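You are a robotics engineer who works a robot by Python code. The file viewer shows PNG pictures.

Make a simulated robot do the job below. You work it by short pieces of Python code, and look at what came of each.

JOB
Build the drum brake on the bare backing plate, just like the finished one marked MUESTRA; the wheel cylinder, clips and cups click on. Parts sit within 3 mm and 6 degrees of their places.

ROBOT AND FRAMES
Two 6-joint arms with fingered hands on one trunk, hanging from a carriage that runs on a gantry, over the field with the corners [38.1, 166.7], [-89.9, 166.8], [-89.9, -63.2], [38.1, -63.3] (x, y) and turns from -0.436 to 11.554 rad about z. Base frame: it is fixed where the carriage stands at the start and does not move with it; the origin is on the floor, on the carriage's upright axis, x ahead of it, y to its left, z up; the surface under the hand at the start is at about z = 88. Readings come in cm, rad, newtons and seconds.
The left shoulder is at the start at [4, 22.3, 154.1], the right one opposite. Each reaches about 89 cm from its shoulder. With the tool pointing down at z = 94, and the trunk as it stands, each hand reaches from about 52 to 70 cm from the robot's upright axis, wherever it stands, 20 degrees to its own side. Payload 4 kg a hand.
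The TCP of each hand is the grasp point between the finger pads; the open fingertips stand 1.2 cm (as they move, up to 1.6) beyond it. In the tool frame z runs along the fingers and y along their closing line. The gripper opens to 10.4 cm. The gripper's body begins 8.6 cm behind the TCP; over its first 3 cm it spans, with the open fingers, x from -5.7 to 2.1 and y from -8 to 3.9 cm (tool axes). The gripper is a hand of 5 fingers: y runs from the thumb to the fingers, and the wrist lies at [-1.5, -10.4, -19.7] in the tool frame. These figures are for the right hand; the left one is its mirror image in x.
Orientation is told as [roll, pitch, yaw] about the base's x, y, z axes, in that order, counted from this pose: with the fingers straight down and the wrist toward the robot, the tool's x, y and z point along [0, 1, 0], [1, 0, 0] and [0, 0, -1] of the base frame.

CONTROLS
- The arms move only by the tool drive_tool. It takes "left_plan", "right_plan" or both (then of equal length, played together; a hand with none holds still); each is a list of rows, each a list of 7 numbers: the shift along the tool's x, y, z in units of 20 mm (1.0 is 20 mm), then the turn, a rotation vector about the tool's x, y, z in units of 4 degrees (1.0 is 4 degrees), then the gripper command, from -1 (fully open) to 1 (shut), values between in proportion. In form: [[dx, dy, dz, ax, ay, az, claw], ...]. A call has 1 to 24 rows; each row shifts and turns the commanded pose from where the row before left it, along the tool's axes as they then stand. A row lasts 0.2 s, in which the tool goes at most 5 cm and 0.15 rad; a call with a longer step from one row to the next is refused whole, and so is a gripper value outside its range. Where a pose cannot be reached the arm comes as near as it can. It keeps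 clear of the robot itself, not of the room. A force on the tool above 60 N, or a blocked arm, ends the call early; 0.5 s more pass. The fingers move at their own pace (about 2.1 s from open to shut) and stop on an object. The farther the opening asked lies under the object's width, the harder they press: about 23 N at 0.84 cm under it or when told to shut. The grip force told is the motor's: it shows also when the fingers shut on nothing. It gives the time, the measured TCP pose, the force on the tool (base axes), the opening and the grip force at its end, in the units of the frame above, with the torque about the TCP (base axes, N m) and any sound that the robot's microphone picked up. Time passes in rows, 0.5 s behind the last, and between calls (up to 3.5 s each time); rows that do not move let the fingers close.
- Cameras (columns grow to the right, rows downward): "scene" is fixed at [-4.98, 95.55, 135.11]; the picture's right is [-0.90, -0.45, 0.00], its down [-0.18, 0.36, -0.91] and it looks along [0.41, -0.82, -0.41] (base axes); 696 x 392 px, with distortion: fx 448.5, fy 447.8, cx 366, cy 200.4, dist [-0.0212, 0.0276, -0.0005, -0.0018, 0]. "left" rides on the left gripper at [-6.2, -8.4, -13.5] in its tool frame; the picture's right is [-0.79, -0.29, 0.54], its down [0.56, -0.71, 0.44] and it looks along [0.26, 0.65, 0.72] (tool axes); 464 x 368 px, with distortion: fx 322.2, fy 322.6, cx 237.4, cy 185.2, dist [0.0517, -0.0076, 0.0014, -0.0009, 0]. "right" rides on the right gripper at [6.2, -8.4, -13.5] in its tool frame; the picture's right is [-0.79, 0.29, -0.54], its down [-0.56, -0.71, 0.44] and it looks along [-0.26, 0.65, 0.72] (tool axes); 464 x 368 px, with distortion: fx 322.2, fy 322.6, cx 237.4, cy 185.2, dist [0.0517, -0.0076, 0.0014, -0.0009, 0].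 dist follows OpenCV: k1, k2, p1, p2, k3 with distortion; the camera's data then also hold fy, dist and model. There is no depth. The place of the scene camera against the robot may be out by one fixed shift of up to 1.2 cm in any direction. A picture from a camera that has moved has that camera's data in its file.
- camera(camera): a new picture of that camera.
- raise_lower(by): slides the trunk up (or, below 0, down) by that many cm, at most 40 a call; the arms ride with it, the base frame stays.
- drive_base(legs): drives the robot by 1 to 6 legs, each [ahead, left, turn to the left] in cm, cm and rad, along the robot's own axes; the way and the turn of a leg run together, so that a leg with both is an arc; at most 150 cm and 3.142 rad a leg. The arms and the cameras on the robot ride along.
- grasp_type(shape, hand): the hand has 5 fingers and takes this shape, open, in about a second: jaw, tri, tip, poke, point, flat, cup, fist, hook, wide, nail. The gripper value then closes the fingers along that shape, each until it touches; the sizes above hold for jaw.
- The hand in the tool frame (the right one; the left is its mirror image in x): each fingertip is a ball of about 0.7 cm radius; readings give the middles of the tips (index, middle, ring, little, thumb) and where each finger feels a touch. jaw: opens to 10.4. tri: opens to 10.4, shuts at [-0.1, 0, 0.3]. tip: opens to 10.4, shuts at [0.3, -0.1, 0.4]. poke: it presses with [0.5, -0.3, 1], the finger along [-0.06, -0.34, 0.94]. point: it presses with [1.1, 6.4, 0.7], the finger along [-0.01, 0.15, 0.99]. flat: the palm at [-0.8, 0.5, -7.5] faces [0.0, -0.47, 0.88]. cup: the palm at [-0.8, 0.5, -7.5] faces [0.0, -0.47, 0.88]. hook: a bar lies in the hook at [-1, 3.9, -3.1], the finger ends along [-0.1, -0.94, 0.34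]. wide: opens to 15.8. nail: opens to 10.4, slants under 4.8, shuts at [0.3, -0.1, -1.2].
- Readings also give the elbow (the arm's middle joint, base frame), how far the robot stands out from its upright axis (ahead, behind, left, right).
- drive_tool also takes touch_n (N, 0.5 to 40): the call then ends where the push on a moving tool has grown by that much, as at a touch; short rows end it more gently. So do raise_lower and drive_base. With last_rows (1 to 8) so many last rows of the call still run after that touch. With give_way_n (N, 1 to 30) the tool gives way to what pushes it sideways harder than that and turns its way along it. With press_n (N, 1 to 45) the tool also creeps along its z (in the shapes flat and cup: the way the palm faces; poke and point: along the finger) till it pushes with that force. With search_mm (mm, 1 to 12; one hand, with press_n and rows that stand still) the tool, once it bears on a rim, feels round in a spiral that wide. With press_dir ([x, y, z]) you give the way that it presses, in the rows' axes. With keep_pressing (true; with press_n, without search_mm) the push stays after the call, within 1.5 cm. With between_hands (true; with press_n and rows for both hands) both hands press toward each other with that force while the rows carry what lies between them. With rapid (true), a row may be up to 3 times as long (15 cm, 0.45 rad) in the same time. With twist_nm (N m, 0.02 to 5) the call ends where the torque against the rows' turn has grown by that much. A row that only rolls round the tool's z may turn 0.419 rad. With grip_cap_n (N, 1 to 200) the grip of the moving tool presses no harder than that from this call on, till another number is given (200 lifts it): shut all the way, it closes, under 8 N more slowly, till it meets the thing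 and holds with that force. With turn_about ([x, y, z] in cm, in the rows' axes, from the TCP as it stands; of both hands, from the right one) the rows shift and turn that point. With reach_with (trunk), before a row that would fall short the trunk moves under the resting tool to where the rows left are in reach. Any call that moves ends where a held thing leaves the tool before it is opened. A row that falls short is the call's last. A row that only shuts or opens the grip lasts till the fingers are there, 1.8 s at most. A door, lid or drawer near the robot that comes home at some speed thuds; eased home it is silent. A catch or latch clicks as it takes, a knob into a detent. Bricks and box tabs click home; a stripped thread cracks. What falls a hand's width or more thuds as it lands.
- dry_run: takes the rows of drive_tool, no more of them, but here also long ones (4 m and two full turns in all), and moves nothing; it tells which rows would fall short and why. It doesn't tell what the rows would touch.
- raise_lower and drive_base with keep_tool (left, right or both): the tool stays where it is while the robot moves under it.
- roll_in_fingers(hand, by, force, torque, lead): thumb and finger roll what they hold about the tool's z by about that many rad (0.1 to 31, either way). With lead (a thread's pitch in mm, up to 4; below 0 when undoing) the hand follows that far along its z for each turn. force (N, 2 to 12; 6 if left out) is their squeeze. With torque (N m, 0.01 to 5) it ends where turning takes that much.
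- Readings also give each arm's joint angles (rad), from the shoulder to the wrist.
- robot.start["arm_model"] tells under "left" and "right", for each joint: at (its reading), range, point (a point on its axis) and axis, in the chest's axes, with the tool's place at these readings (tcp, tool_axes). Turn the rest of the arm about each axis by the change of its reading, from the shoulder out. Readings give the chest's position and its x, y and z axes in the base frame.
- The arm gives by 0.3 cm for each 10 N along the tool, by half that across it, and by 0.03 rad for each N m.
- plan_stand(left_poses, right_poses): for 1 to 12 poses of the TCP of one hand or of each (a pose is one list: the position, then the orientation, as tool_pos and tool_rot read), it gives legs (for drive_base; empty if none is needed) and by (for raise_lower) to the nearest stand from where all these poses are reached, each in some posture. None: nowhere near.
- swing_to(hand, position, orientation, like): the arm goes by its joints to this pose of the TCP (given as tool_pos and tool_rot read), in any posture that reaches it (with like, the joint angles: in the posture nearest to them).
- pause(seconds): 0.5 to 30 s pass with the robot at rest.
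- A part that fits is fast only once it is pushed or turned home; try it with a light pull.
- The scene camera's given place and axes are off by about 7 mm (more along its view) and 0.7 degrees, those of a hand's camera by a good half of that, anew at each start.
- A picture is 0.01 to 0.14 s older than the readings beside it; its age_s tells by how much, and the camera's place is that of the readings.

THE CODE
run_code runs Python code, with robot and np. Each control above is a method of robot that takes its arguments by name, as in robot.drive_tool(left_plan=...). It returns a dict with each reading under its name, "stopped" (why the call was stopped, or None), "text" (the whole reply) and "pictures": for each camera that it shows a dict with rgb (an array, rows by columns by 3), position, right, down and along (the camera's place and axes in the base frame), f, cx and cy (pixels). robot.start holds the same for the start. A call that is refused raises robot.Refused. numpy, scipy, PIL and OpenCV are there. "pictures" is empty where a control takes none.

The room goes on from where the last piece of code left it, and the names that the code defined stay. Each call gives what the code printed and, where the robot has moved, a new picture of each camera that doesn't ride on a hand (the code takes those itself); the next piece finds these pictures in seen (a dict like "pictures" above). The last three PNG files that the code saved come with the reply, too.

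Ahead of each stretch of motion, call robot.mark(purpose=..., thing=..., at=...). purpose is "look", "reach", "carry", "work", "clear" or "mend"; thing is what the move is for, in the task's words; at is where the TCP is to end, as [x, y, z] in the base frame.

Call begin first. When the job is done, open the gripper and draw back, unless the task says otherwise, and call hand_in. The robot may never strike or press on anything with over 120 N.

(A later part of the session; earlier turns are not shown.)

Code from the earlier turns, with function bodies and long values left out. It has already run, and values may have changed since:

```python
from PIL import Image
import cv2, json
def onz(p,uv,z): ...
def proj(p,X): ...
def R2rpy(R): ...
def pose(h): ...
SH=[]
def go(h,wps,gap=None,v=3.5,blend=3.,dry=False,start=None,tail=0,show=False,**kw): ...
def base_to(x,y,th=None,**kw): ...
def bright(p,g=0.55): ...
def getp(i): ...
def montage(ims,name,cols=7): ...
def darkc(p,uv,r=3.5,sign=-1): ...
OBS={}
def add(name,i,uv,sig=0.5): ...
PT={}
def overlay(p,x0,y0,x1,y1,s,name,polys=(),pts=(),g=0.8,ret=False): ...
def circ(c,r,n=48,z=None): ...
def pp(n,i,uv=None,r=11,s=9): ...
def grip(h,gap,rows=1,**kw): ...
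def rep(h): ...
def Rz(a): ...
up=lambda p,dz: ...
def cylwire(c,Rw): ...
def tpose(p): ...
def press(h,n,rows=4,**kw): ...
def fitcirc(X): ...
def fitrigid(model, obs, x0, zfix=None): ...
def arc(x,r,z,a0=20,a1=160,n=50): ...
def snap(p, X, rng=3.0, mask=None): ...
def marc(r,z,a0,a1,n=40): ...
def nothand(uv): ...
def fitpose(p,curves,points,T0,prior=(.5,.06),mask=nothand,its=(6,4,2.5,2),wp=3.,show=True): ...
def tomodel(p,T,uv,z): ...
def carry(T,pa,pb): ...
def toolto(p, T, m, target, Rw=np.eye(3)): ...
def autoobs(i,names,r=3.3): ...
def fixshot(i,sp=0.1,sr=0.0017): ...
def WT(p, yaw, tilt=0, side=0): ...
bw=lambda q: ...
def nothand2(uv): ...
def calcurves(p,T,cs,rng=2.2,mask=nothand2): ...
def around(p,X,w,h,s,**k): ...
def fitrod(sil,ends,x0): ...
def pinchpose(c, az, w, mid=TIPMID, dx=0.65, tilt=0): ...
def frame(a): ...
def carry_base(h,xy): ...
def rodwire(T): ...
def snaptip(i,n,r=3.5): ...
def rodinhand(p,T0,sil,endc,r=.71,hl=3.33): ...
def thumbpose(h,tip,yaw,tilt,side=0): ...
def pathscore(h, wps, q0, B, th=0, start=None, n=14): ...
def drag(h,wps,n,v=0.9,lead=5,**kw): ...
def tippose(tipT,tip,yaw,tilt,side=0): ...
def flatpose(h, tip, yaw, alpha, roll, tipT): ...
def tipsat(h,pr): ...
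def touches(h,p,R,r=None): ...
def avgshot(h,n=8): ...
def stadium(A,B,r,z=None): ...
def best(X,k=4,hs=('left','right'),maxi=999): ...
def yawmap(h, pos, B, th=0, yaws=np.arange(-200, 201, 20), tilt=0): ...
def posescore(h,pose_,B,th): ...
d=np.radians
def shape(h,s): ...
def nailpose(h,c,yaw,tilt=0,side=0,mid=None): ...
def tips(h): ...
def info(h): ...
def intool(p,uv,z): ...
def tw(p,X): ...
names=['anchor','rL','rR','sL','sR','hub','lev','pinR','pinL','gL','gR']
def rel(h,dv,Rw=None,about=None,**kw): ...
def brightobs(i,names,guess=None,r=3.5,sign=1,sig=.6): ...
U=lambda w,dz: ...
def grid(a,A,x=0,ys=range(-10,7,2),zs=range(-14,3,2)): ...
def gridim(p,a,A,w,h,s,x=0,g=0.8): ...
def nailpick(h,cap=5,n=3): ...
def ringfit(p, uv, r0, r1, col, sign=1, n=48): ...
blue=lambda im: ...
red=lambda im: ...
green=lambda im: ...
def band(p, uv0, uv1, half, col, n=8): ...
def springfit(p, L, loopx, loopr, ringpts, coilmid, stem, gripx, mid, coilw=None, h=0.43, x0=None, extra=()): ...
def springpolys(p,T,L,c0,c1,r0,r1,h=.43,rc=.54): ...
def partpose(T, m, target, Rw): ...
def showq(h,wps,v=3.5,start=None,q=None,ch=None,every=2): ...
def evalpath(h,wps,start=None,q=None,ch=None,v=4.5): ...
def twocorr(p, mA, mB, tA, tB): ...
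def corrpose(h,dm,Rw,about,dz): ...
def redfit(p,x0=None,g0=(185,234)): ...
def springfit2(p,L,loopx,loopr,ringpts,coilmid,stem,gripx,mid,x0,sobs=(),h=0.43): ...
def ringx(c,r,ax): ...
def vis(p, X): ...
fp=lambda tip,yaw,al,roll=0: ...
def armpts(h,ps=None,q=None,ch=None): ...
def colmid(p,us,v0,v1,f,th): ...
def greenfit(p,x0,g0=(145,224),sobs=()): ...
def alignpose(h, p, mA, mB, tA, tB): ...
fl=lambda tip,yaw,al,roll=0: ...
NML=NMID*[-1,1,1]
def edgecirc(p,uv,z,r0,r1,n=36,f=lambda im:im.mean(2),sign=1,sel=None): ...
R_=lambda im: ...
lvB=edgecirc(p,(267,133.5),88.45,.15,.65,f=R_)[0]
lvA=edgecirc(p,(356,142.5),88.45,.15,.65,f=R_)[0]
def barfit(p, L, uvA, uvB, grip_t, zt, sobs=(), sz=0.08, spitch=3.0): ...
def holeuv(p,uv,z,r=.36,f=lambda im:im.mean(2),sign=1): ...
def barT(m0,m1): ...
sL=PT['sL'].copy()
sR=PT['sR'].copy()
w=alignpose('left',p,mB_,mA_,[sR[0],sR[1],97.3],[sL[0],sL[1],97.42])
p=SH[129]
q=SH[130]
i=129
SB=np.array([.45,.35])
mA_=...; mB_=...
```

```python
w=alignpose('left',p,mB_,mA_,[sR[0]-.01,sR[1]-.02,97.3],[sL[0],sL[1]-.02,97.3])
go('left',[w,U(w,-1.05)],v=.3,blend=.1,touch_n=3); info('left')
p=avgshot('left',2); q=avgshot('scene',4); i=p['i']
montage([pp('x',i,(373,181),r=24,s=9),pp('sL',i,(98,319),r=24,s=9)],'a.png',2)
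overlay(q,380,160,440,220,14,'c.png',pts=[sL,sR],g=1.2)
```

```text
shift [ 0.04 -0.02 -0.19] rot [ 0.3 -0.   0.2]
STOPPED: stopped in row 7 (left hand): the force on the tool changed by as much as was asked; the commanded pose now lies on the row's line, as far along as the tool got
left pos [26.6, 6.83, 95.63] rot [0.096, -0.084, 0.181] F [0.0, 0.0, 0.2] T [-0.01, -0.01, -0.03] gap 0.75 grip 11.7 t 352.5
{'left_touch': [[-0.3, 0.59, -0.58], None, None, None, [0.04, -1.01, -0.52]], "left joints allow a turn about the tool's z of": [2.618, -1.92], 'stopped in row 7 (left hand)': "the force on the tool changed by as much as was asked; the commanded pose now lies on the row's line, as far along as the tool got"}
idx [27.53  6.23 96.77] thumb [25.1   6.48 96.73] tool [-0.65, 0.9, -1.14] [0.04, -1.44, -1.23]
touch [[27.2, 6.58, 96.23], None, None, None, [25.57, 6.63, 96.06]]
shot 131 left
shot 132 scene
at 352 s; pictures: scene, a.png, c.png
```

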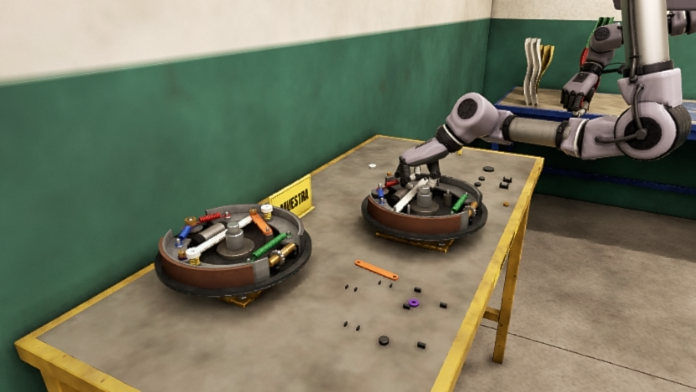

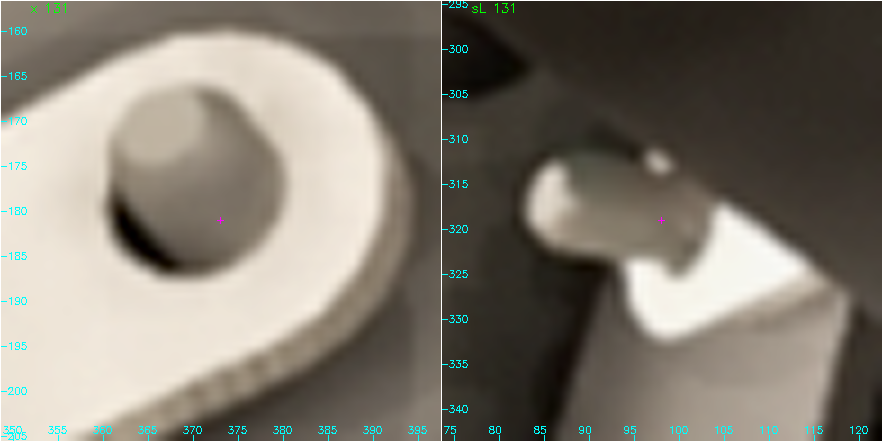

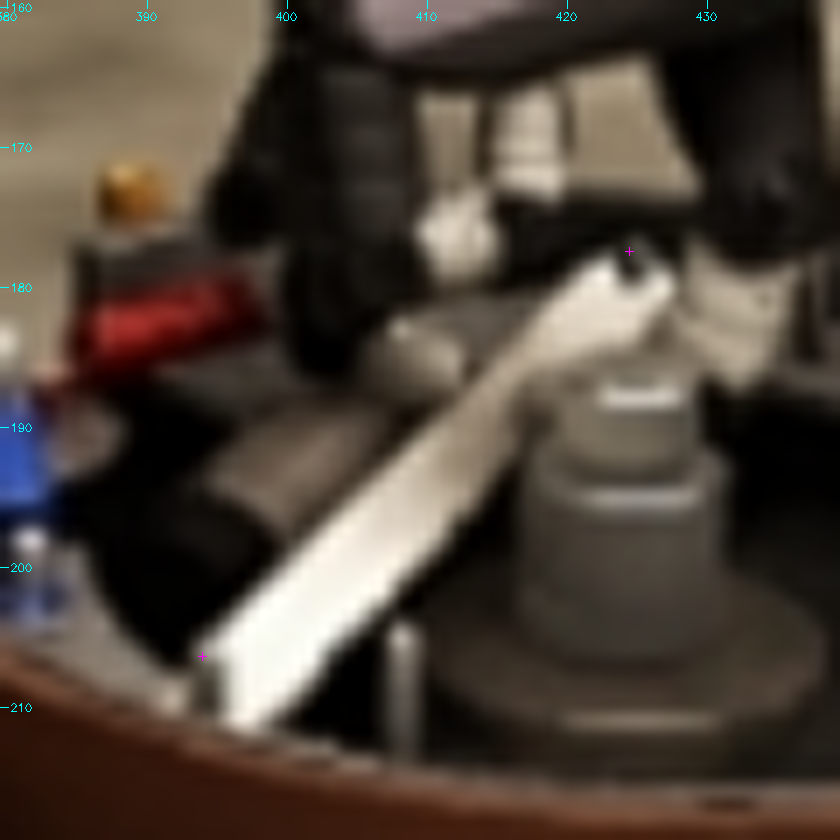

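```python
robot.mark(purpose='clear',thing='strut',at=[26.6,6.8,101])
grip('left',1.5,rows=3); info('left')
p=avgshot('left',2); q=avgshot('scene',4); i=p['i']
overlay(p,60,140,420,350,3,'a.png',polys=[stadium(np.r_[sR[:2],95.63],np.r_[sL[:2],95.63],.8)],pts=[sR,sL])
overlay(q,380,160,440,220,14,'c.png',pts=[sL,sR],polys=[stadium(np.r_[sR[:2],95.63],np.r_[sL[:2],95.63],.8)],g=1.2)
```

```text
left pos [26.62, 6.86, 95.65] rot [0.096, -0.084, 0.181] F [-2.5, 0.1, 1.4] T [0.0, -0.05, -0.04] gap 1.43 grip 0.1 t 353.8
{'left_mean force': [-0.56, -0.01, 0.53], 'left_touch': [[-1.07, 1.58, -0.6], None, None, None, None], 'right_mean force': [0.22, -0.07, -0.11], "left joints allow a turn about the tool's z of": [2.618, -1.92]}
idx [27.88  6.24 97.03] thumb [24.85  6.44 96.72] tool [-0.71, 1.24, -1.35] [0.02, -1.72, -1.22]
touch [[28.33, 6.03, 96.28], None, None, None, None]
shot 133 left
shot 134 scene
at 354 s; pictures: scene, a.png, c.png
```

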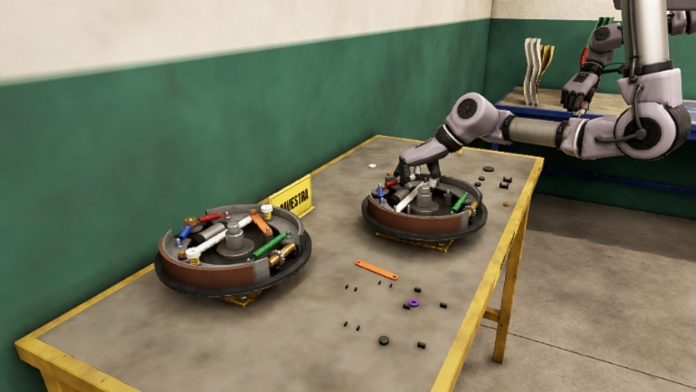

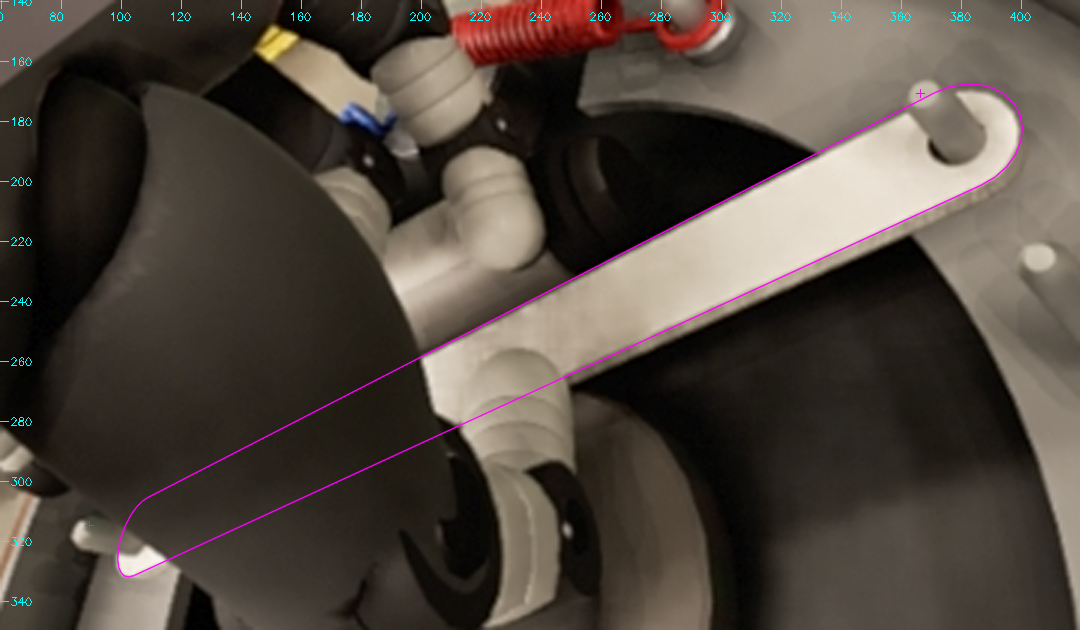

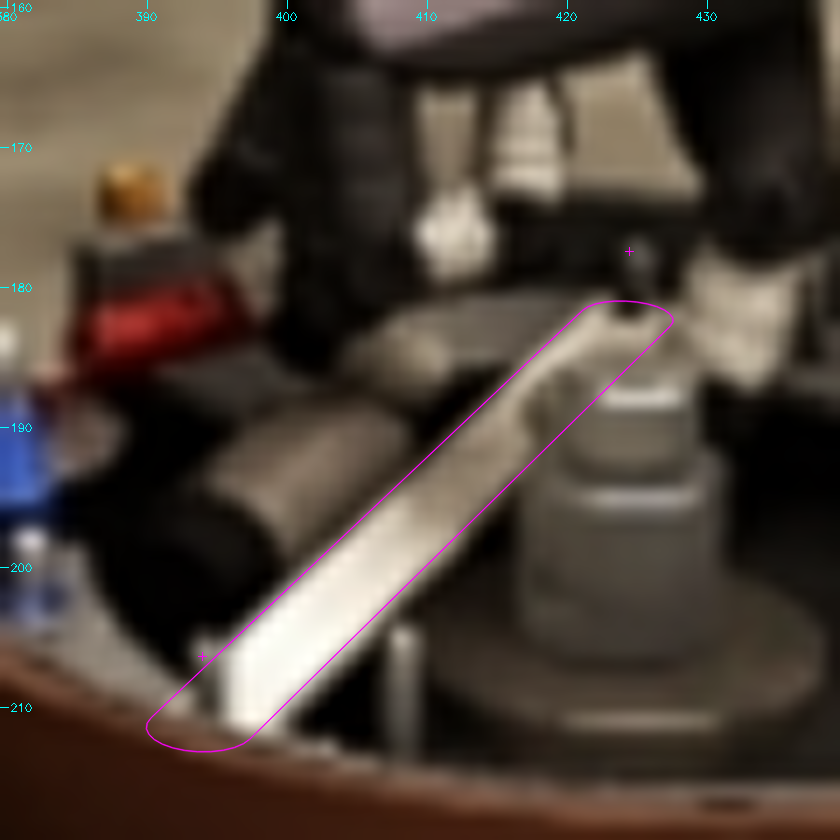

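```python
spc=np.array([14.91,35.8,88.45]); lvc=(lvA+lvB)/2; azl=np.degrees(np.arctan2(*(lvB-lvA)[1::-1])); azp=np.degrees(np.arctan2(*(sR-PT['lev'])[1::-1])); print(lvc,azl,azp,np.linalg.norm((sR-PT['lev'])[:2]))
tasks=dict(sp=nailpose('left',[14.9,35.8,88.8],-12),spu=nailpose('left',[14.9,35.8,101],-12),spl=nailpose('left',[26.3,18,97],-28,tilt=-7),splu=nailpose('left',[26.3,18,101],-28,tilt=-7),
 lpA=nailpose('left',[lvc[0],lvc[1],88.8],azl-90+10),lpAu=nailpose('left',[lvc[0],lvc[1],101],azl-90+10),lplA=nailpose('left',[22.6,1.9,96.5],azp-90+10),lplB=nailpose('left',[22.6,1.9,96.5],azp+90+10))
Bs=np.array([(x,y,149.15) for x in np.arange(-35,6,3.) for y in np.arange(-32,10,3.)])
j0=np.argmin(np.linalg.norm(Bs[:,:2]-[-17,-14],axis=1))
for th in (-20,):
    sc={k:posescore('left',v,Bs,d(th)) for k,v in tasks.items()}
    print({k:round(float(v[j0]),2) for k,v in sc.items()})
    for grp in (['sp','spu','spl','splu'],['lpA','lpAu','lplA'],['lpA','lpAu','lplB'],['sp','spu','spl','splu','lpA','lpAu','lplA']):
        m=np.min([sc[k] for k in grp],0); j=m.argmax(); print(th,grp,round(m[j],2),Bs[j,:2])
```

```text
[25.16202351 29.29613191 88.45      ] -10.196122045315615 -32.90809456150564 8.480211756137765
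{'sp': -1.0, 'spu': -1.0, 'spl': 0.5, 'splu': 0.32, 'lpA': 0.6, 'lpAu': -1.0, 'lplA': 0.38, 'lplB': 0.11}
-20 ['sp', 'spu', 'spl', 'splu'] 0.58 [-35.   4.]
-20 ['lpA', 'lpAu', 'lplA'] 0.38 [-32.   4.]
-20 ['lpA', 'lpAu', 'lplB'] 0.12 [-26.  -8.]
-20 ['sp', 'spu', 'spl', 'splu', 'lpA', 'lpAu', 'lplA'] 0.38 [-32.   4.]
at 354 s; pictures: none, as the robot has not moved
```

```python
p_,R=pose('left'); go('left',[(p_+[0,0,2.5],R),WT(p_+[0,0,5.5],d(0))],v=2.2,blend=1)
pks=nailpose('left',[14.91,35.8,89.1],-12,mid=NML)
robot.mark(purpose='reach',thing='spacer',at=(pks[0]-[0,0,.3]).round(1).tolist())
base_to(-32,4); info('left')
go('left',[(U(pks,8)[0]+[-.5,-2,0],pks[1]),U(pks,3)],gap=2.8,v=3); info('left')
p=avgshot('left',3); overlay(p,100,130,400,368,3,'a.png',polys=[circ(spc,.92),circ(spc,.35)])
```

```text
left pos [11.75, 25.01, 100.99] rot [-0.004, -0.004, -0.005] F [-0.1, 0.0, 0.6] T [-0.01, 0.04, 0.0] gap 1.53 grip 0.0 t 357.6
idx [ 13.1   24.34 102.18] thumb [ 10.24  25.06 102.34] tool [-0.67, 1.36, -1.18] [0.04, -1.5, -1.36]
left pos [15.04, 36.15, 90.92] rot [-0.002, 0.003, -0.213] F [0.2, 0.5, -0.3] T [0.0, -0.01, 0.0] gap 2.78 grip 0.1 t 360.3
{"left joints allow a turn about the tool's z of": [2.618, -2.793]}
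idx [16.79 34.94 92.11] thumb [12.9  36.66 92.24] tool [-0.82, 1.96, -1.19] [0.04, -2.2, -1.31]
shot 135 left
at 360 s; pictures: scene, a.png
```

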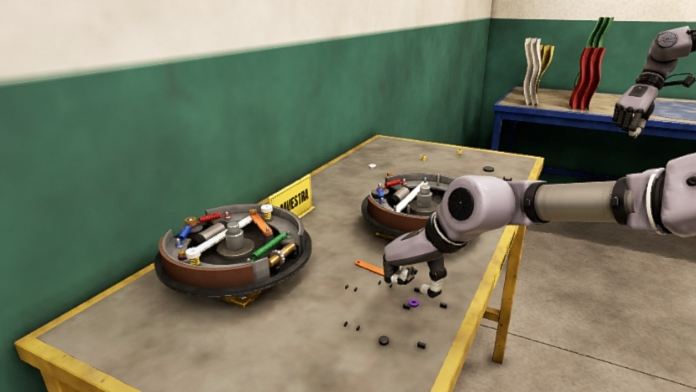

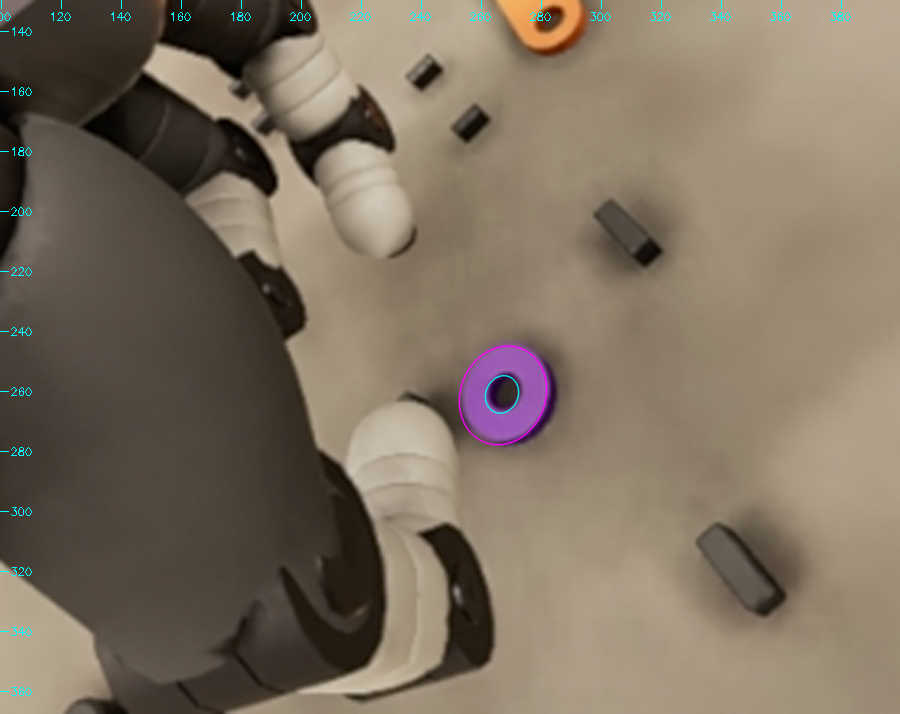

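```python
import inspect
info('left'); info('right'); print(pks)
```

```text
left pos [15.04, 36.15, 90.92] rot [-0.002, 0.003, -0.213] F [0.2, 0.5, -0.3] T [0.0, -0.01, 0.0] gap 2.78 grip 0.1 t 360.3
{'taken': ''}
idx [16.79 34.94 92.11] thumb [12.9  36.66 92.24] tool [-0.82, 1.96, -1.19] [0.04, -2.2, -1.31]
right pos [-18.51, -41.33, 102.09] rot [0.002, 0.0, 1.127] F [0.6, -0.2, 0.0] T [0.01, 0.02, 0.0] gap 1.56 grip 0.1 t 360.3
{'taken': ''}
idx [-18.59 -39.79 103.33] thumb [-19.18 -42.77 103.39] tool [0.74, 1.36, -1.24] [-0.01, -1.59, -1.3]
(array([15.15944977, 36.15591405, 87.88      ]), array([[ 0.20791169,  0.9781476 ,  0.        ],
       [ 0.9781476 , -0.20791169,  0.        ],
       [ 0.        ,  0.        , -1.        ]]))
at 360 s; pictures: none, as the robot has not moved
```

```python
robot.mark(purpose="reach", thing="spacer", at=list(map(float,pks[0])))
r=go('left',[pks],v=1.1,touch_n=2.5); print(r.get('stopped')); rep('left')
nailpick('left',6)
robot.mark(purpose="carry", thing="spacer", at=[26.3,18.05,96.0])
p,R=pose('left')
go('left',[(p+[0,0,3.2],R)],v=0.8); info('left')
p=avgshot('left',6); print(len(SH)-1)
Image.fromarray(cv2.resize(bright(p,0.8),None,fx=2,fy=2,interpolation=cv2.INTER_CUBIC)).save('a.png')
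```

```text
None
left pos [15.2, 36.12, 87.91] rot [0.004, -0.004, -0.203] F [0.8, -0.1, -0.3] T [-0.04, 0.05, 0.03] gap 2.78 grip 0.0 t 361.9
{"left joints allow a turn about the tool's z of": [2.793, -2.967]}
left pos [15.32, 36.14, 87.46] rot [0.004, -0.006, -0.203] F [-0.4, -0.9, 3.5] T [0.01, 0.01, 0.02] gap 2.82 grip 0.1 t 363.3
{'left_mean force': [0.09, 0.18, 0.2], 'left_touch': [[-1.09, 1.55, -0.5], None, None, None, [-0.59, -1.72, -0.49]], 'right_mean force': [-0.32, 0.0, 0.03], "left joints allow a turn about the tool's z of": [2.793, -2.967]}
left pos [15.34, 36.15, 87.46] rot [0.004, -0.006, -0.203] F [-0.6, -0.6, 2.5] T [0.0, 0.02, 0.0] gap 1.27 grip 5.1 t 364.6
{'left_mean force': [0.36, -0.26, 2.81], 'left_touch': [[-0.51, 0.58, -0.81], None, None, None, [-0.19, -1.1, -0.9]], 'right_mean force': [-0.05, 0.06, 0.05], "left joints allow a turn about the tool's z of": [2.793, -2.967]}
idx [16.23 35.3  88.66] thumb [13.79 36.4  88.73] tool [-0.65, 1.05, -1.2] [-0.06, -1.56, -1.28]
touch [[15.8, 35.53, 88.27], None, None, None, [14.22, 36.18, 88.35]]
left pos [15.14, 36.1, 90.54] rot [0.004, -0.004, -0.203] F [-1.2, -0.5, 0.4] T [-0.01, 0.0, -0.01] gap 0.99 grip 6.1 t 366.5
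{'left_touch': [[-0.52, 0.6, -0.58], None, None, None, [-0.41, -1.17, -0.59]], "left joints allow a turn about the tool's z of": [2.793, -2.967]}
idx [15.95 35.2  91.64] thumb [13.63 36.49 91.77] tool [-0.71, 0.98, -1.1] [0.08, -1.55, -1.24]
touch [[15.62, 35.47, 91.12], None, None, None, [13.91, 35.93, 91.12]]
shot 136 left
136
at 366 s; pictures: scene, a.png
```

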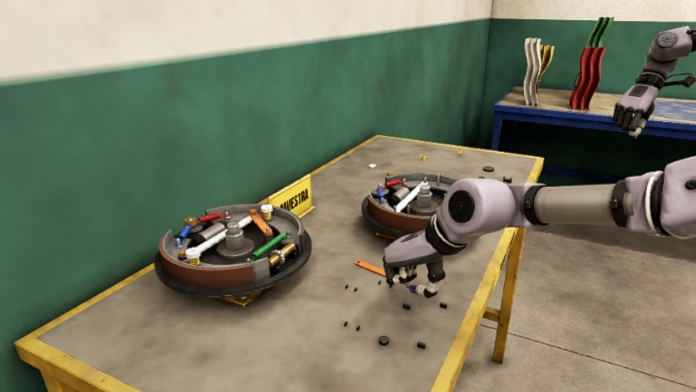

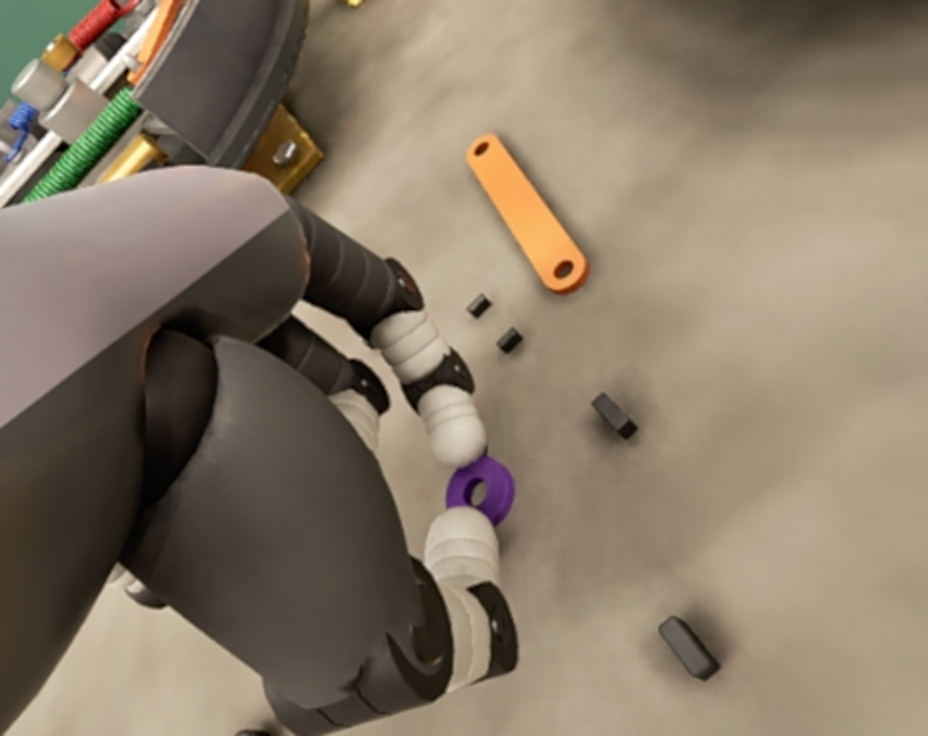

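```python
p=SH[136]
overlay(p,205,210,275,280,12,'a.png')
overlay(SH[135],205,220,295,300,10,'b.png',polys=[circ([14.91,35.8,88.45],.92),circ([14.91,35.8,88.45],.35)])
```

```text
at 366 s; pictures: a.png, b.png
```

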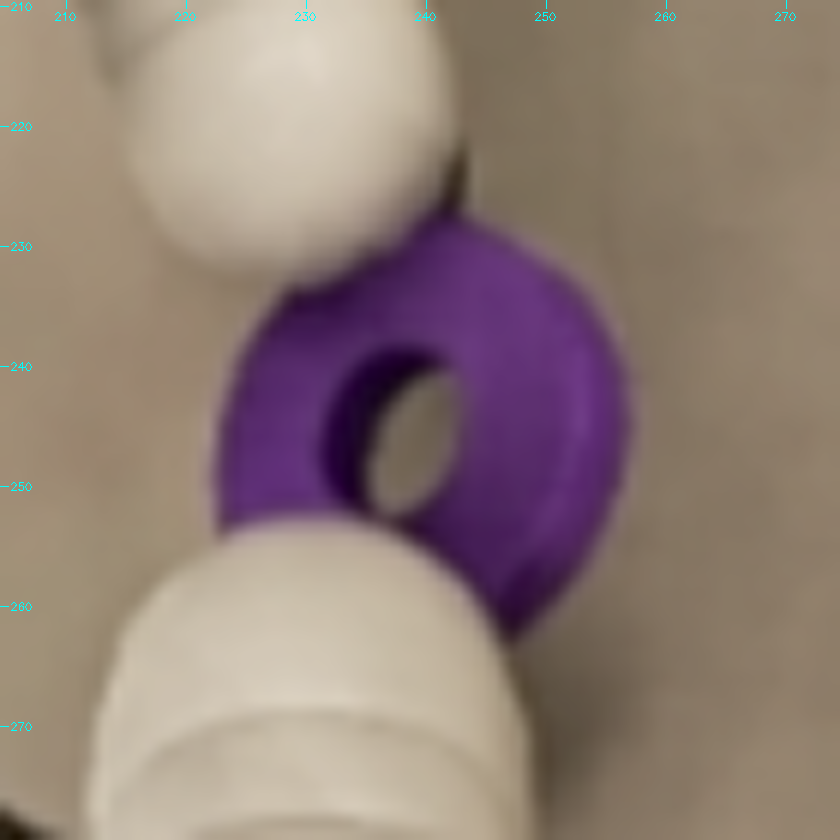

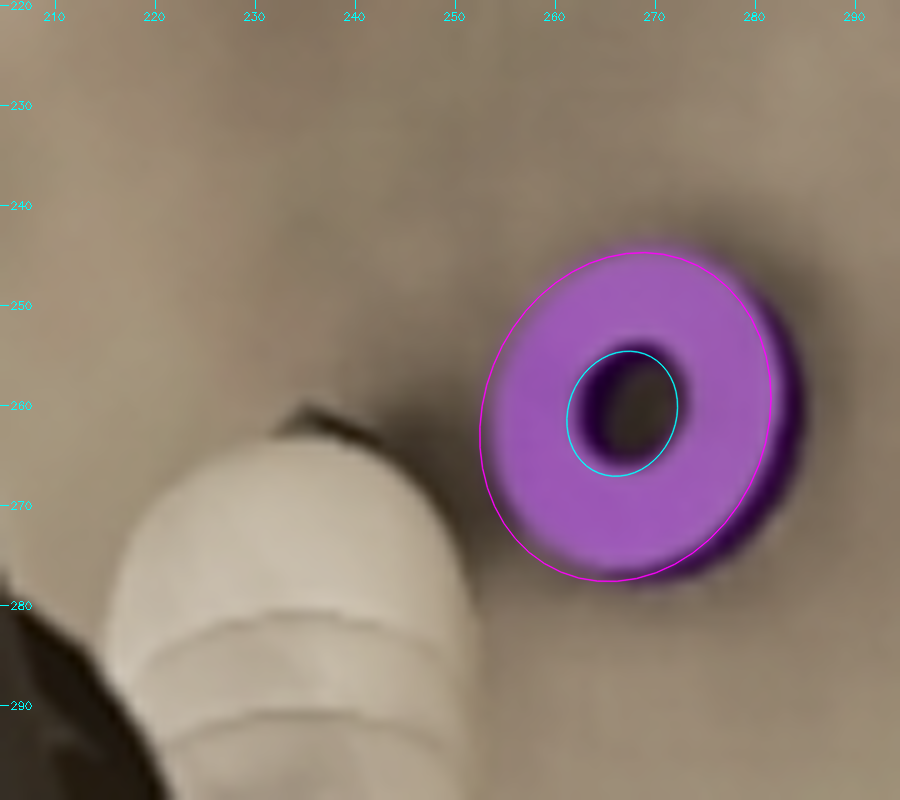

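```python
p=SH[136]
def tcirc(p,m,r,nrm=(0,0,1),n=48):
    nrm=np.array(nrm,float); nrm/=np.linalg.norm(nrm); e1=np.cross(nrm,[0,1,0]); e1/=np.linalg.norm(e1); e2=np.cross(nrm,e1)
    a=np.linspace(0,2*np.pi,n+1); return tw(p,np.array(m)+r*(np.outer(np.cos(a),e1)+np.outer(np.sin(a),e2)))
m=intool(p,(237.3,245.6),-0.8); print(m)
overlay(p,205,210,275,280,12,'a.png',polys=[tcirc(p,m,.92),tcirc(p,m,.36),tcirc(p,m+[0,0,.35],.92),tcirc(p,m+[0,0,.35],.36)])
mb=m+[0,0,.35]
hov=nailpose('left',PT['sL']+[0,0,1.2],-28,tilt=-7,mid=mb); print(hov[0])
p0,R0=pose('left')
wps=[(np.array([16.0,34.0,98.5]),nailpose('left',[0,0,0],-15,-2)[1]),U(hov,2.0),hov]
print(go('left',wps,dry=True)); print(evalpath('left',wps))
```

```text
[-0.4703671 -0.4960941 -0.8      ]
[26.9099025  18.26184021 97.48914071]
DRY 11 {'margin': 0.56, 'err': 0.0001, 'dq': 0.3, 'q': array([ 0.14,  0.21,  0.  ,  1.61,  0.28, -1.23, -0.13])}
{'margin': 0.56, 'err': 0.0001, 'dq': 0.3, 'q': array([ 0.14,  0.21,  0.  ,  1.61,  0.28, -1.23, -0.13])}
(np.float64(0.5628021516844806), array([ 0.13620244,  0.21412626,  0.        ,  1.6108995 ,  0.28330012, -1.22685923, -0.13445436]), np.float64(0.2973283159401059))
at 366 s; pictures: a.png
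```

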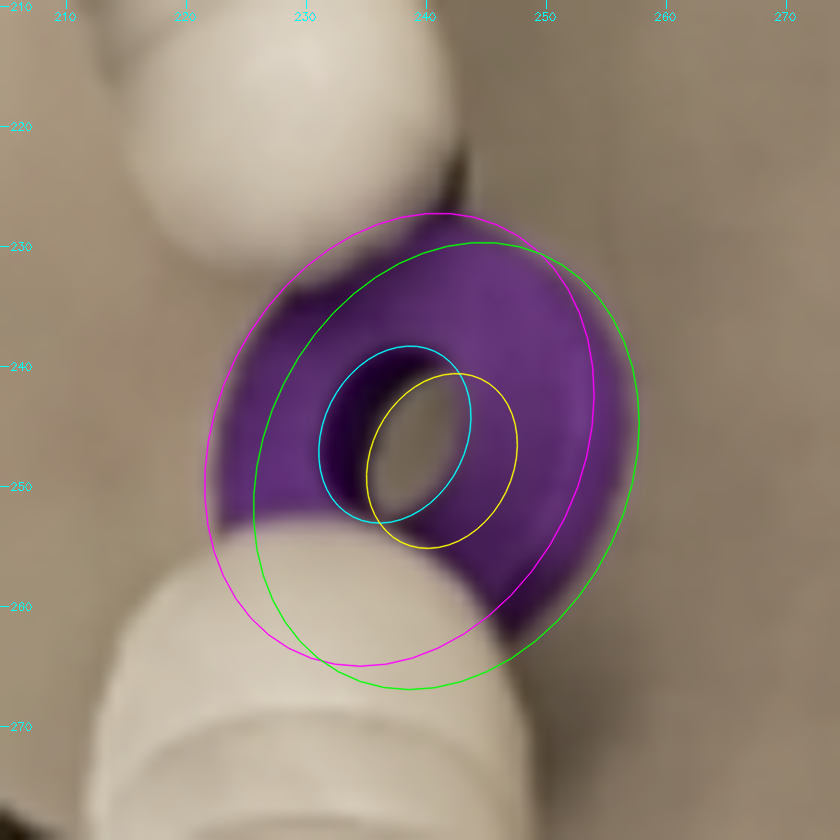

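```python
wps=[(np.array([17.0,32.0,98.5]),nailpose('left',[0,0,0],-16,-2)[1]),U(hov,1.8),hov]
r=go('left',wps,v=2.8); info('left')
p=avgshot('left',8); i=len(SH)-1
overlay(p,120,100,400,368,3,'a.png',pts=[PT[n] for n in names],polys=[tcirc(p,m,.9),tcirc(p,m,.36)])
print(names)
```

```text
left pos [30.53, 21.03, 97.39] rot [-0.004, 0.13, -0.289] F [-0.5, -0.2, 0.1] T [0.01, -0.02, 0.0] gap 0.95 grip 5.8 t 369.5
{'left_touch': [[-0.38, 0.63, -0.58], None, None, None, [-0.35, -1.25, -0.47]], "left joints allow a turn about the tool's z of": [1.571, -2.094]}
idx [31.18 19.9  98.38] thumb [29.36 21.79 98.81] tool [-0.71, 0.98, -1.1] [0.08, -1.55, -1.24]
touch [[30.97, 20.38, 97.9], None, None, None, [29.33, 21.29, 98.02]]
shot 137 left
['anchor', 'rL', 'rR', 'sL', 'sR', 'hub', 'lev', 'pinR', 'pinL', 'gL', 'gR']
at 369 s; pictures: scene, a.png
```

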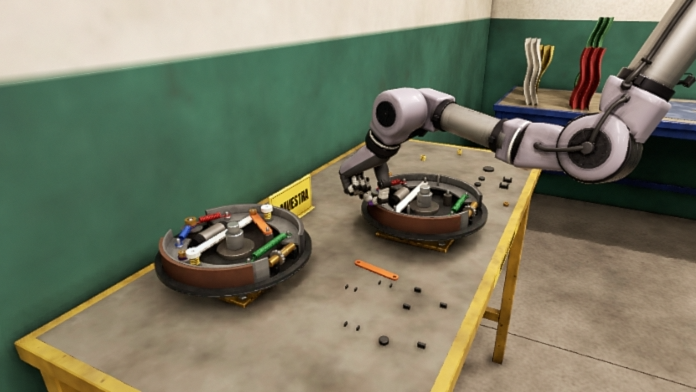

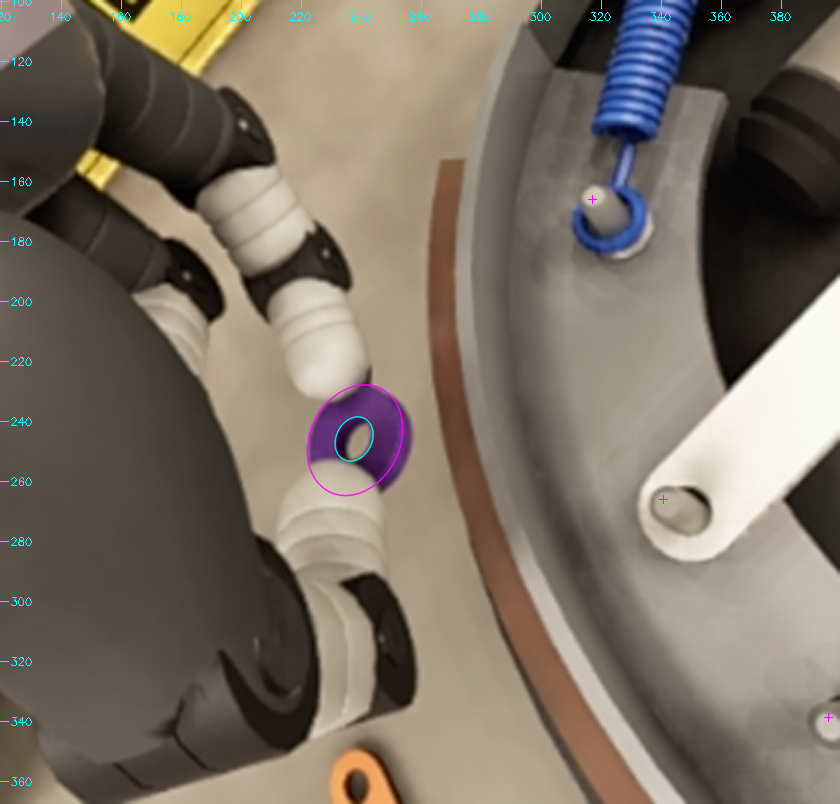

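```python
print(R0)
# list the globals that helper functions depend on, so that I do not overwrite them
gl=set()
def coll(c):
    for n in c.co_names: gl.add(n)
    for k in c.co_consts:
        if hasattr(k,'co_names'): coll(k)
G=globals()
for k,v in list(G.items()):
    if inspect.isfunction(v) and v.__globals__ is G: coll(v.__code__)
print(sorted(n for n in gl if n in G and not callable(G[n]) and not inspect.ismodule(G[n])))
```

```text
[[ 0.20159135  0.97945832  0.00472426]
 [ 0.97946155 -0.20160702  0.00311143]
 [ 0.00399996  0.00399999 -0.999984  ]]
['C0', 'CAL', 'CLAW', 'CM', 'DP', 'G', 'JI', 'KN', 'LOG', 'MNT', 'NM', 'OBS', 'P', 'PT', 'QA', 'R0', 'S', 'S0', 'SH', 'T', 'TH', 'TOOLOBS', 'ZP', '_M', 'ft', 'ftr', 'gl', 'gx', 'r_', 'robot', 'x']
at 369 s; pictures: none, as the robot has not moved
```

```python
R0=np.array([[0,1,0],[1,0,0],[0,0,-1.]])
import dis
def gnames(c):
    s={i.argval for i in dis.get_instructions(c) if i.opname=='LOAD_GLOBAL'}
    for k in c.co_consts:
        if hasattr(k,'co_names'): s|=gnames(k)
    return s
_g=globals(); use={}
for k,v in list(_g.items()):
    if inspect.isfunction(v) and v.__globals__ is _g:
        for n in gnames(v.__code__):
            if n in _g and not inspect.ismodule(_g[n]): use.setdefault(n,[]).append(k)
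print({n:u[:4] for n,u in use.items() if not callable(_g[n])})
print('callables',sorted(n for n in use if callable(_g[n])))
```

```text
{'R0': ['rpy2R', 'R2rpy'], '_M': ['fk', 'ik', 'margin', 'allik'], 'JI': ['fk', 'ik', 'margin', 'fkv'], 'S': ['st', 'f', 'upd', 'pose'], 'LOG': ['f', 'upd', 'rep', 'touches'], 'gl': ['v', 'coll'], 'MNT': ['camfrom', 'lookpose', '_shot0'], 'P': ['camfrom', 'lookpose'], 'QA': ['lookpose', 'stands', 'yawmap', 'posescore'], 'S0': ['shot', 'getp', 'ba'], 'CLAW': ['go', 'go2', 'grip', 'press'], 'robot': ['go', 'go2', 'base_to', '_shot0'], 'SH': ['getp', 'ba', '_shot0', 'cur'], 'OBS': ['add', 'ba', 'fixshot'], 'CAL': ['setcal', 'ba', 'fixshot'], 'DP': ['setcal', 'ba', 'tpose', 'fixshot'], 'TOOLOBS': ['ba'], 'PT': ['ba', 'pp', 'autoobs', 'fixshot'], 'ZP': ['ba'], 'C0': ['vis', 'topmap'], 'gx': ['topmap'], 'G': ['topmap'], 'CM': ['topmap'], 'KN': ['rep'], 'TH': ['thumbpose'], 'NM': ['nailpose'], 'ftr': ['fp'], 'ft': ['fl']}
callables ['Kof', 'R2rpy', 'Rof', 'Rot', 'Rz', 'Slerp', 'WT', '_shot0', 'add', 'applycal', 'band', 'base_to', 'bright', 'checkpath', 'chest', 'circ', 'coll', 'colmid', 'corrpose', 'cylcirc', 'd', 'darkc', 'dense', 'edgecirc', 'fastproj', 'fk', 'fkv', 'flatpose', 'frame', 'g2c', 'getp', 'gnames', 'go', 'green', 'ik', 'ikv', 'info', 'intool', 'least_squares', 'map_coordinates', 'margin', 'mkrows', 'nrows', 'onz', 'ortho', 'overlay', 'patch', 'plan', 'polydist', 'pose', 'press', 'prof', 'proj', 'ray', 'red', 'rep', 'ringfit', 'rod', 'rodv', 'rpy2R', 'save', 'setcal', 'shot', 'snap', 'springfit2', 'tips', 'tomodel', 'touches', 'tpose', 'tri', 'tw', 'upd', 'vis']
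at 369 s; pictures: none, as the robot has not moved
```

```python
del G
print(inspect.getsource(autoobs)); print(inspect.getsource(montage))
montage([pp(n,137) for n in ['sL','rL','pinL','anchor','hub']],'a.png')
```

```text
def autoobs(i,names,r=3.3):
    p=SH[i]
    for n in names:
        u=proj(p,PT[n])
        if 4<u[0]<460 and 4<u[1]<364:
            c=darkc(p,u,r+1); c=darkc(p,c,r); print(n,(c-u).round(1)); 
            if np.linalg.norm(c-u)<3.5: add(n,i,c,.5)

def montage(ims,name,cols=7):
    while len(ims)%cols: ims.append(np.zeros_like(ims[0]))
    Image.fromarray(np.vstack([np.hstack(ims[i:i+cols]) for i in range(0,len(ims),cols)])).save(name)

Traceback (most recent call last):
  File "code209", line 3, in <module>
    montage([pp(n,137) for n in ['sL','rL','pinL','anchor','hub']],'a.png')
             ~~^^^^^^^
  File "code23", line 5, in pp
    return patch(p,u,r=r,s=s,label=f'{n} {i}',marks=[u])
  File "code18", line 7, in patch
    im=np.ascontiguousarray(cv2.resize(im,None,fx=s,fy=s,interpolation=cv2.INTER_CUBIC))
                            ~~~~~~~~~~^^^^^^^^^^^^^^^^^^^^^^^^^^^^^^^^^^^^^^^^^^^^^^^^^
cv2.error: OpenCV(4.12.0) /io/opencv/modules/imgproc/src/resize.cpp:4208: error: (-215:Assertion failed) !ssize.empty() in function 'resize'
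at 369 s; pictures: none, as the robot has not moved
```

```python
montage([pp(n,137,r=14,s=10) for n in ['sL','rL','pinL']],'a.png',cols=3)
for n in ['sL','rL','pinL']: print(n,proj(SH[137],PT[n]).round(1))
overlay(SH[137],240,0,464,368,2,'b.png',pts=[PT[n] for n in names])
```

```text
sL [340.8 266.1]
rL [317.  165.9]
pinL [395.6 338.8]
at 369 s; pictures: a.png, b.png
```

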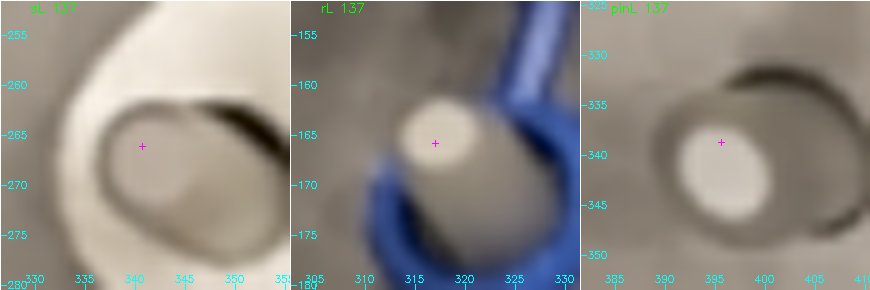

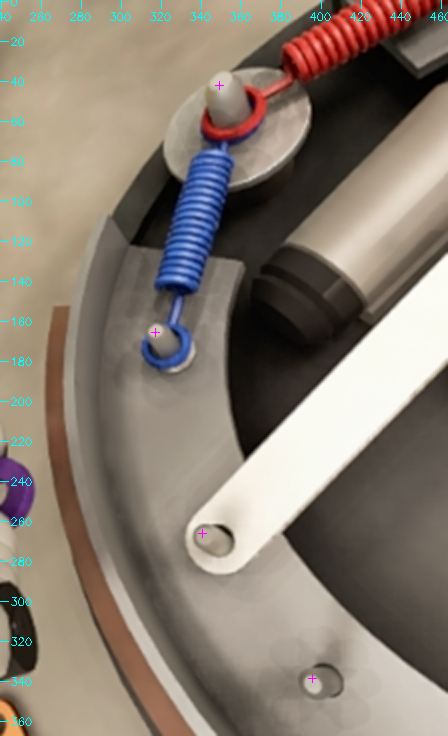

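```python
montage([pp('anchor',137,r=14,s=10)],'a.png',cols=1)
add('sL',137,(341.7,267.5),.6); add('rL',137,(317.4,164.9),.4); add('pinL',137,(395.8,341.8),.4)
fixshot(137)
print(onz(SH[137],(341.7,267.5),96.8), onz(SH[137],(395.8,341.8),98.06))
print(pose('left')[0], tpose(SH[137])[0])
for n in ['sL','rL','pinL']: print(n,PT[n].round(2),len(OBS[n]),[ (i,(proj(getp(i),PT[n])-OBS[n][i][0]).round(1).tolist()) for i in OBS[n]][-8:])
```

```text
DP [ 0.07 -0.01 -0.17] [ 0.03 -0.01  0.13] [ 1.5 -0.7 -1.4 -0.5 -0.9  1.7]
[26.26743352 18.03615257 96.8       ] [23.05366864 18.5337405  98.06      ]
[30.53 21.03 97.39] [30.51245783 20.94424998 97.39327034]
sL [26.3  18.05 96.8 ] 5 [(32, [-0.0, -0.1]), (36, [0.0, 0.0]), (86, [0.5, -0.2]), (127, [1.0, -1.4]), (137, [-0.9, -0.3])]
rL [30.57 15.12 96.66] 3 [(32, [0.0, 0.1]), (36, [-0.1, -0.1]), (137, [-0.3, 0.7])]
pinL [23.05 18.51 98.07] 7 [(8, [0.1, 0.1]), ('S', [0.1, 0.1]), (16, [0.3, -0.1]), (21, [0.1, 0.2]), (32, [-0.1, 0.1]), (36, [0.0, 0.0]), (137, [0.6, -0.3])]
at 369 s; pictures: a.png
```

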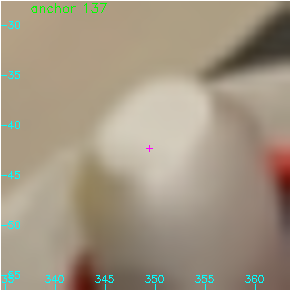

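```python
add('anchor',137,(350.6,39.7),.7)
pinsL=np.array([26.28,18.04,96.8])
hov=nailpose('left',pinsL+[0,0,1.0],-28,tilt=-7,mid=mb); print(hov[0],np.degrees(R2rpy(hov[1])))
r=go('left',[hov],v=1.5); info('left')
p=avgshot('left',8); i=len(SH)-1
overlay(p,160,120,360,320,4,'a.png',pts=[PT[n] for n in names],polys=[tcirc(p,m,.9),tcirc(p,m,.36)])
print(tw(p,mb))
```

```text
[26.88716219 18.24988982 97.29289557] [ 1.59027734e-15  7.00000000e+00 -2.80000000e+01]
left pos [26.6, 18.18, 97.42] rot [-0.001, 0.119, -0.489] F [0.0, -0.6, 0.4] T [0.03, -0.02, 0.01] gap 1.04 grip 5.8 t 371.3
{'left_touch': [[-0.39, 0.49, -0.63], None, None, None, [-0.15, -1.22, -0.6]], "left joints allow a turn about the tool's z of": [1.745, -2.618]}
idx [27.32 17.05 98.46] thumb [25.32 18.74 98.88] tool [-0.66, 1.03, -1.17] [-0.11, -1.56, -1.28]
touch [[26.91, 17.57, 97.99], None, None, None, [25.52, 18.58, 98.16]]
shot 138 left
[26.21639863 17.81745254 97.89716175]
at 371 s; pictures: scene, a.png
```

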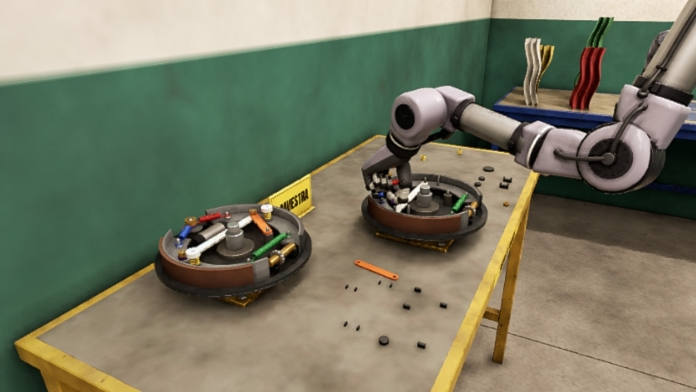

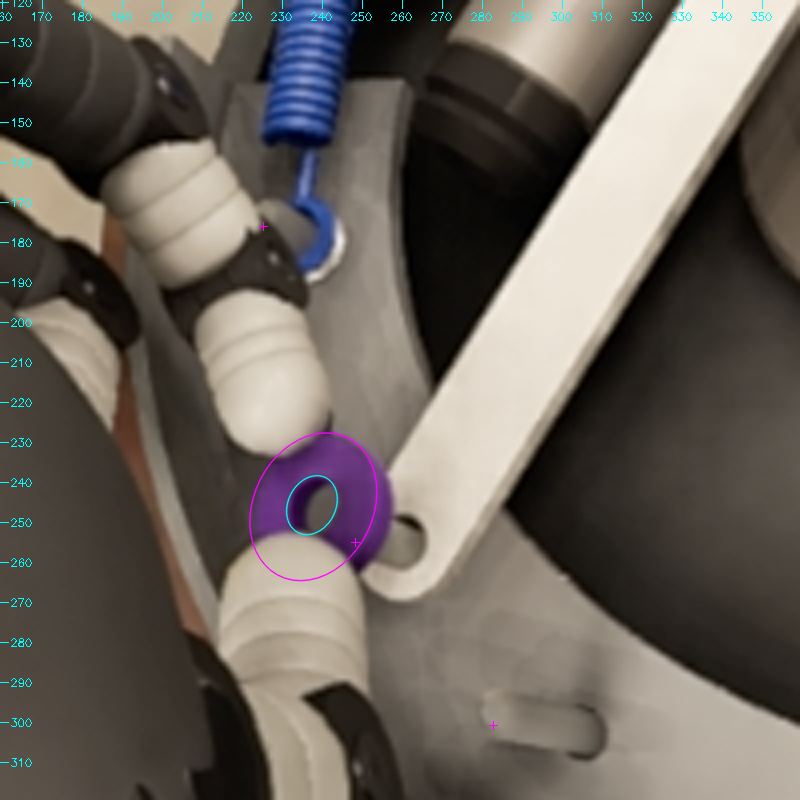

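```python
montage([pp('rL',138,r=14,s=10),pp('pinL',138,r=14,s=10),pp('sL',138,uv=(260,254),r=14,s=10),pp('sL',138,uv=(305,302),r=14,s=10),pp('sL',138,uv=(262,140),r=14,s=10),
 pp('sL',137,uv=(349,270),r=14,s=10),pp('sL',137,uv=(402,340),r=14,s=10),pp('sL',137,uv=(361,130),r=14,s=10)],'a.png',cols=4)
overlay(SH[138],0,0,464,368,2,'b.png',pts=[PT[n] for n in names])
print(SH[138]['tp'],SH[138]['rp'])
```

```text
[26.82612687 18.02321078 97.39144485] [26.6  18.18 97.42]
at 371 s; pictures: a.png, b.png
```

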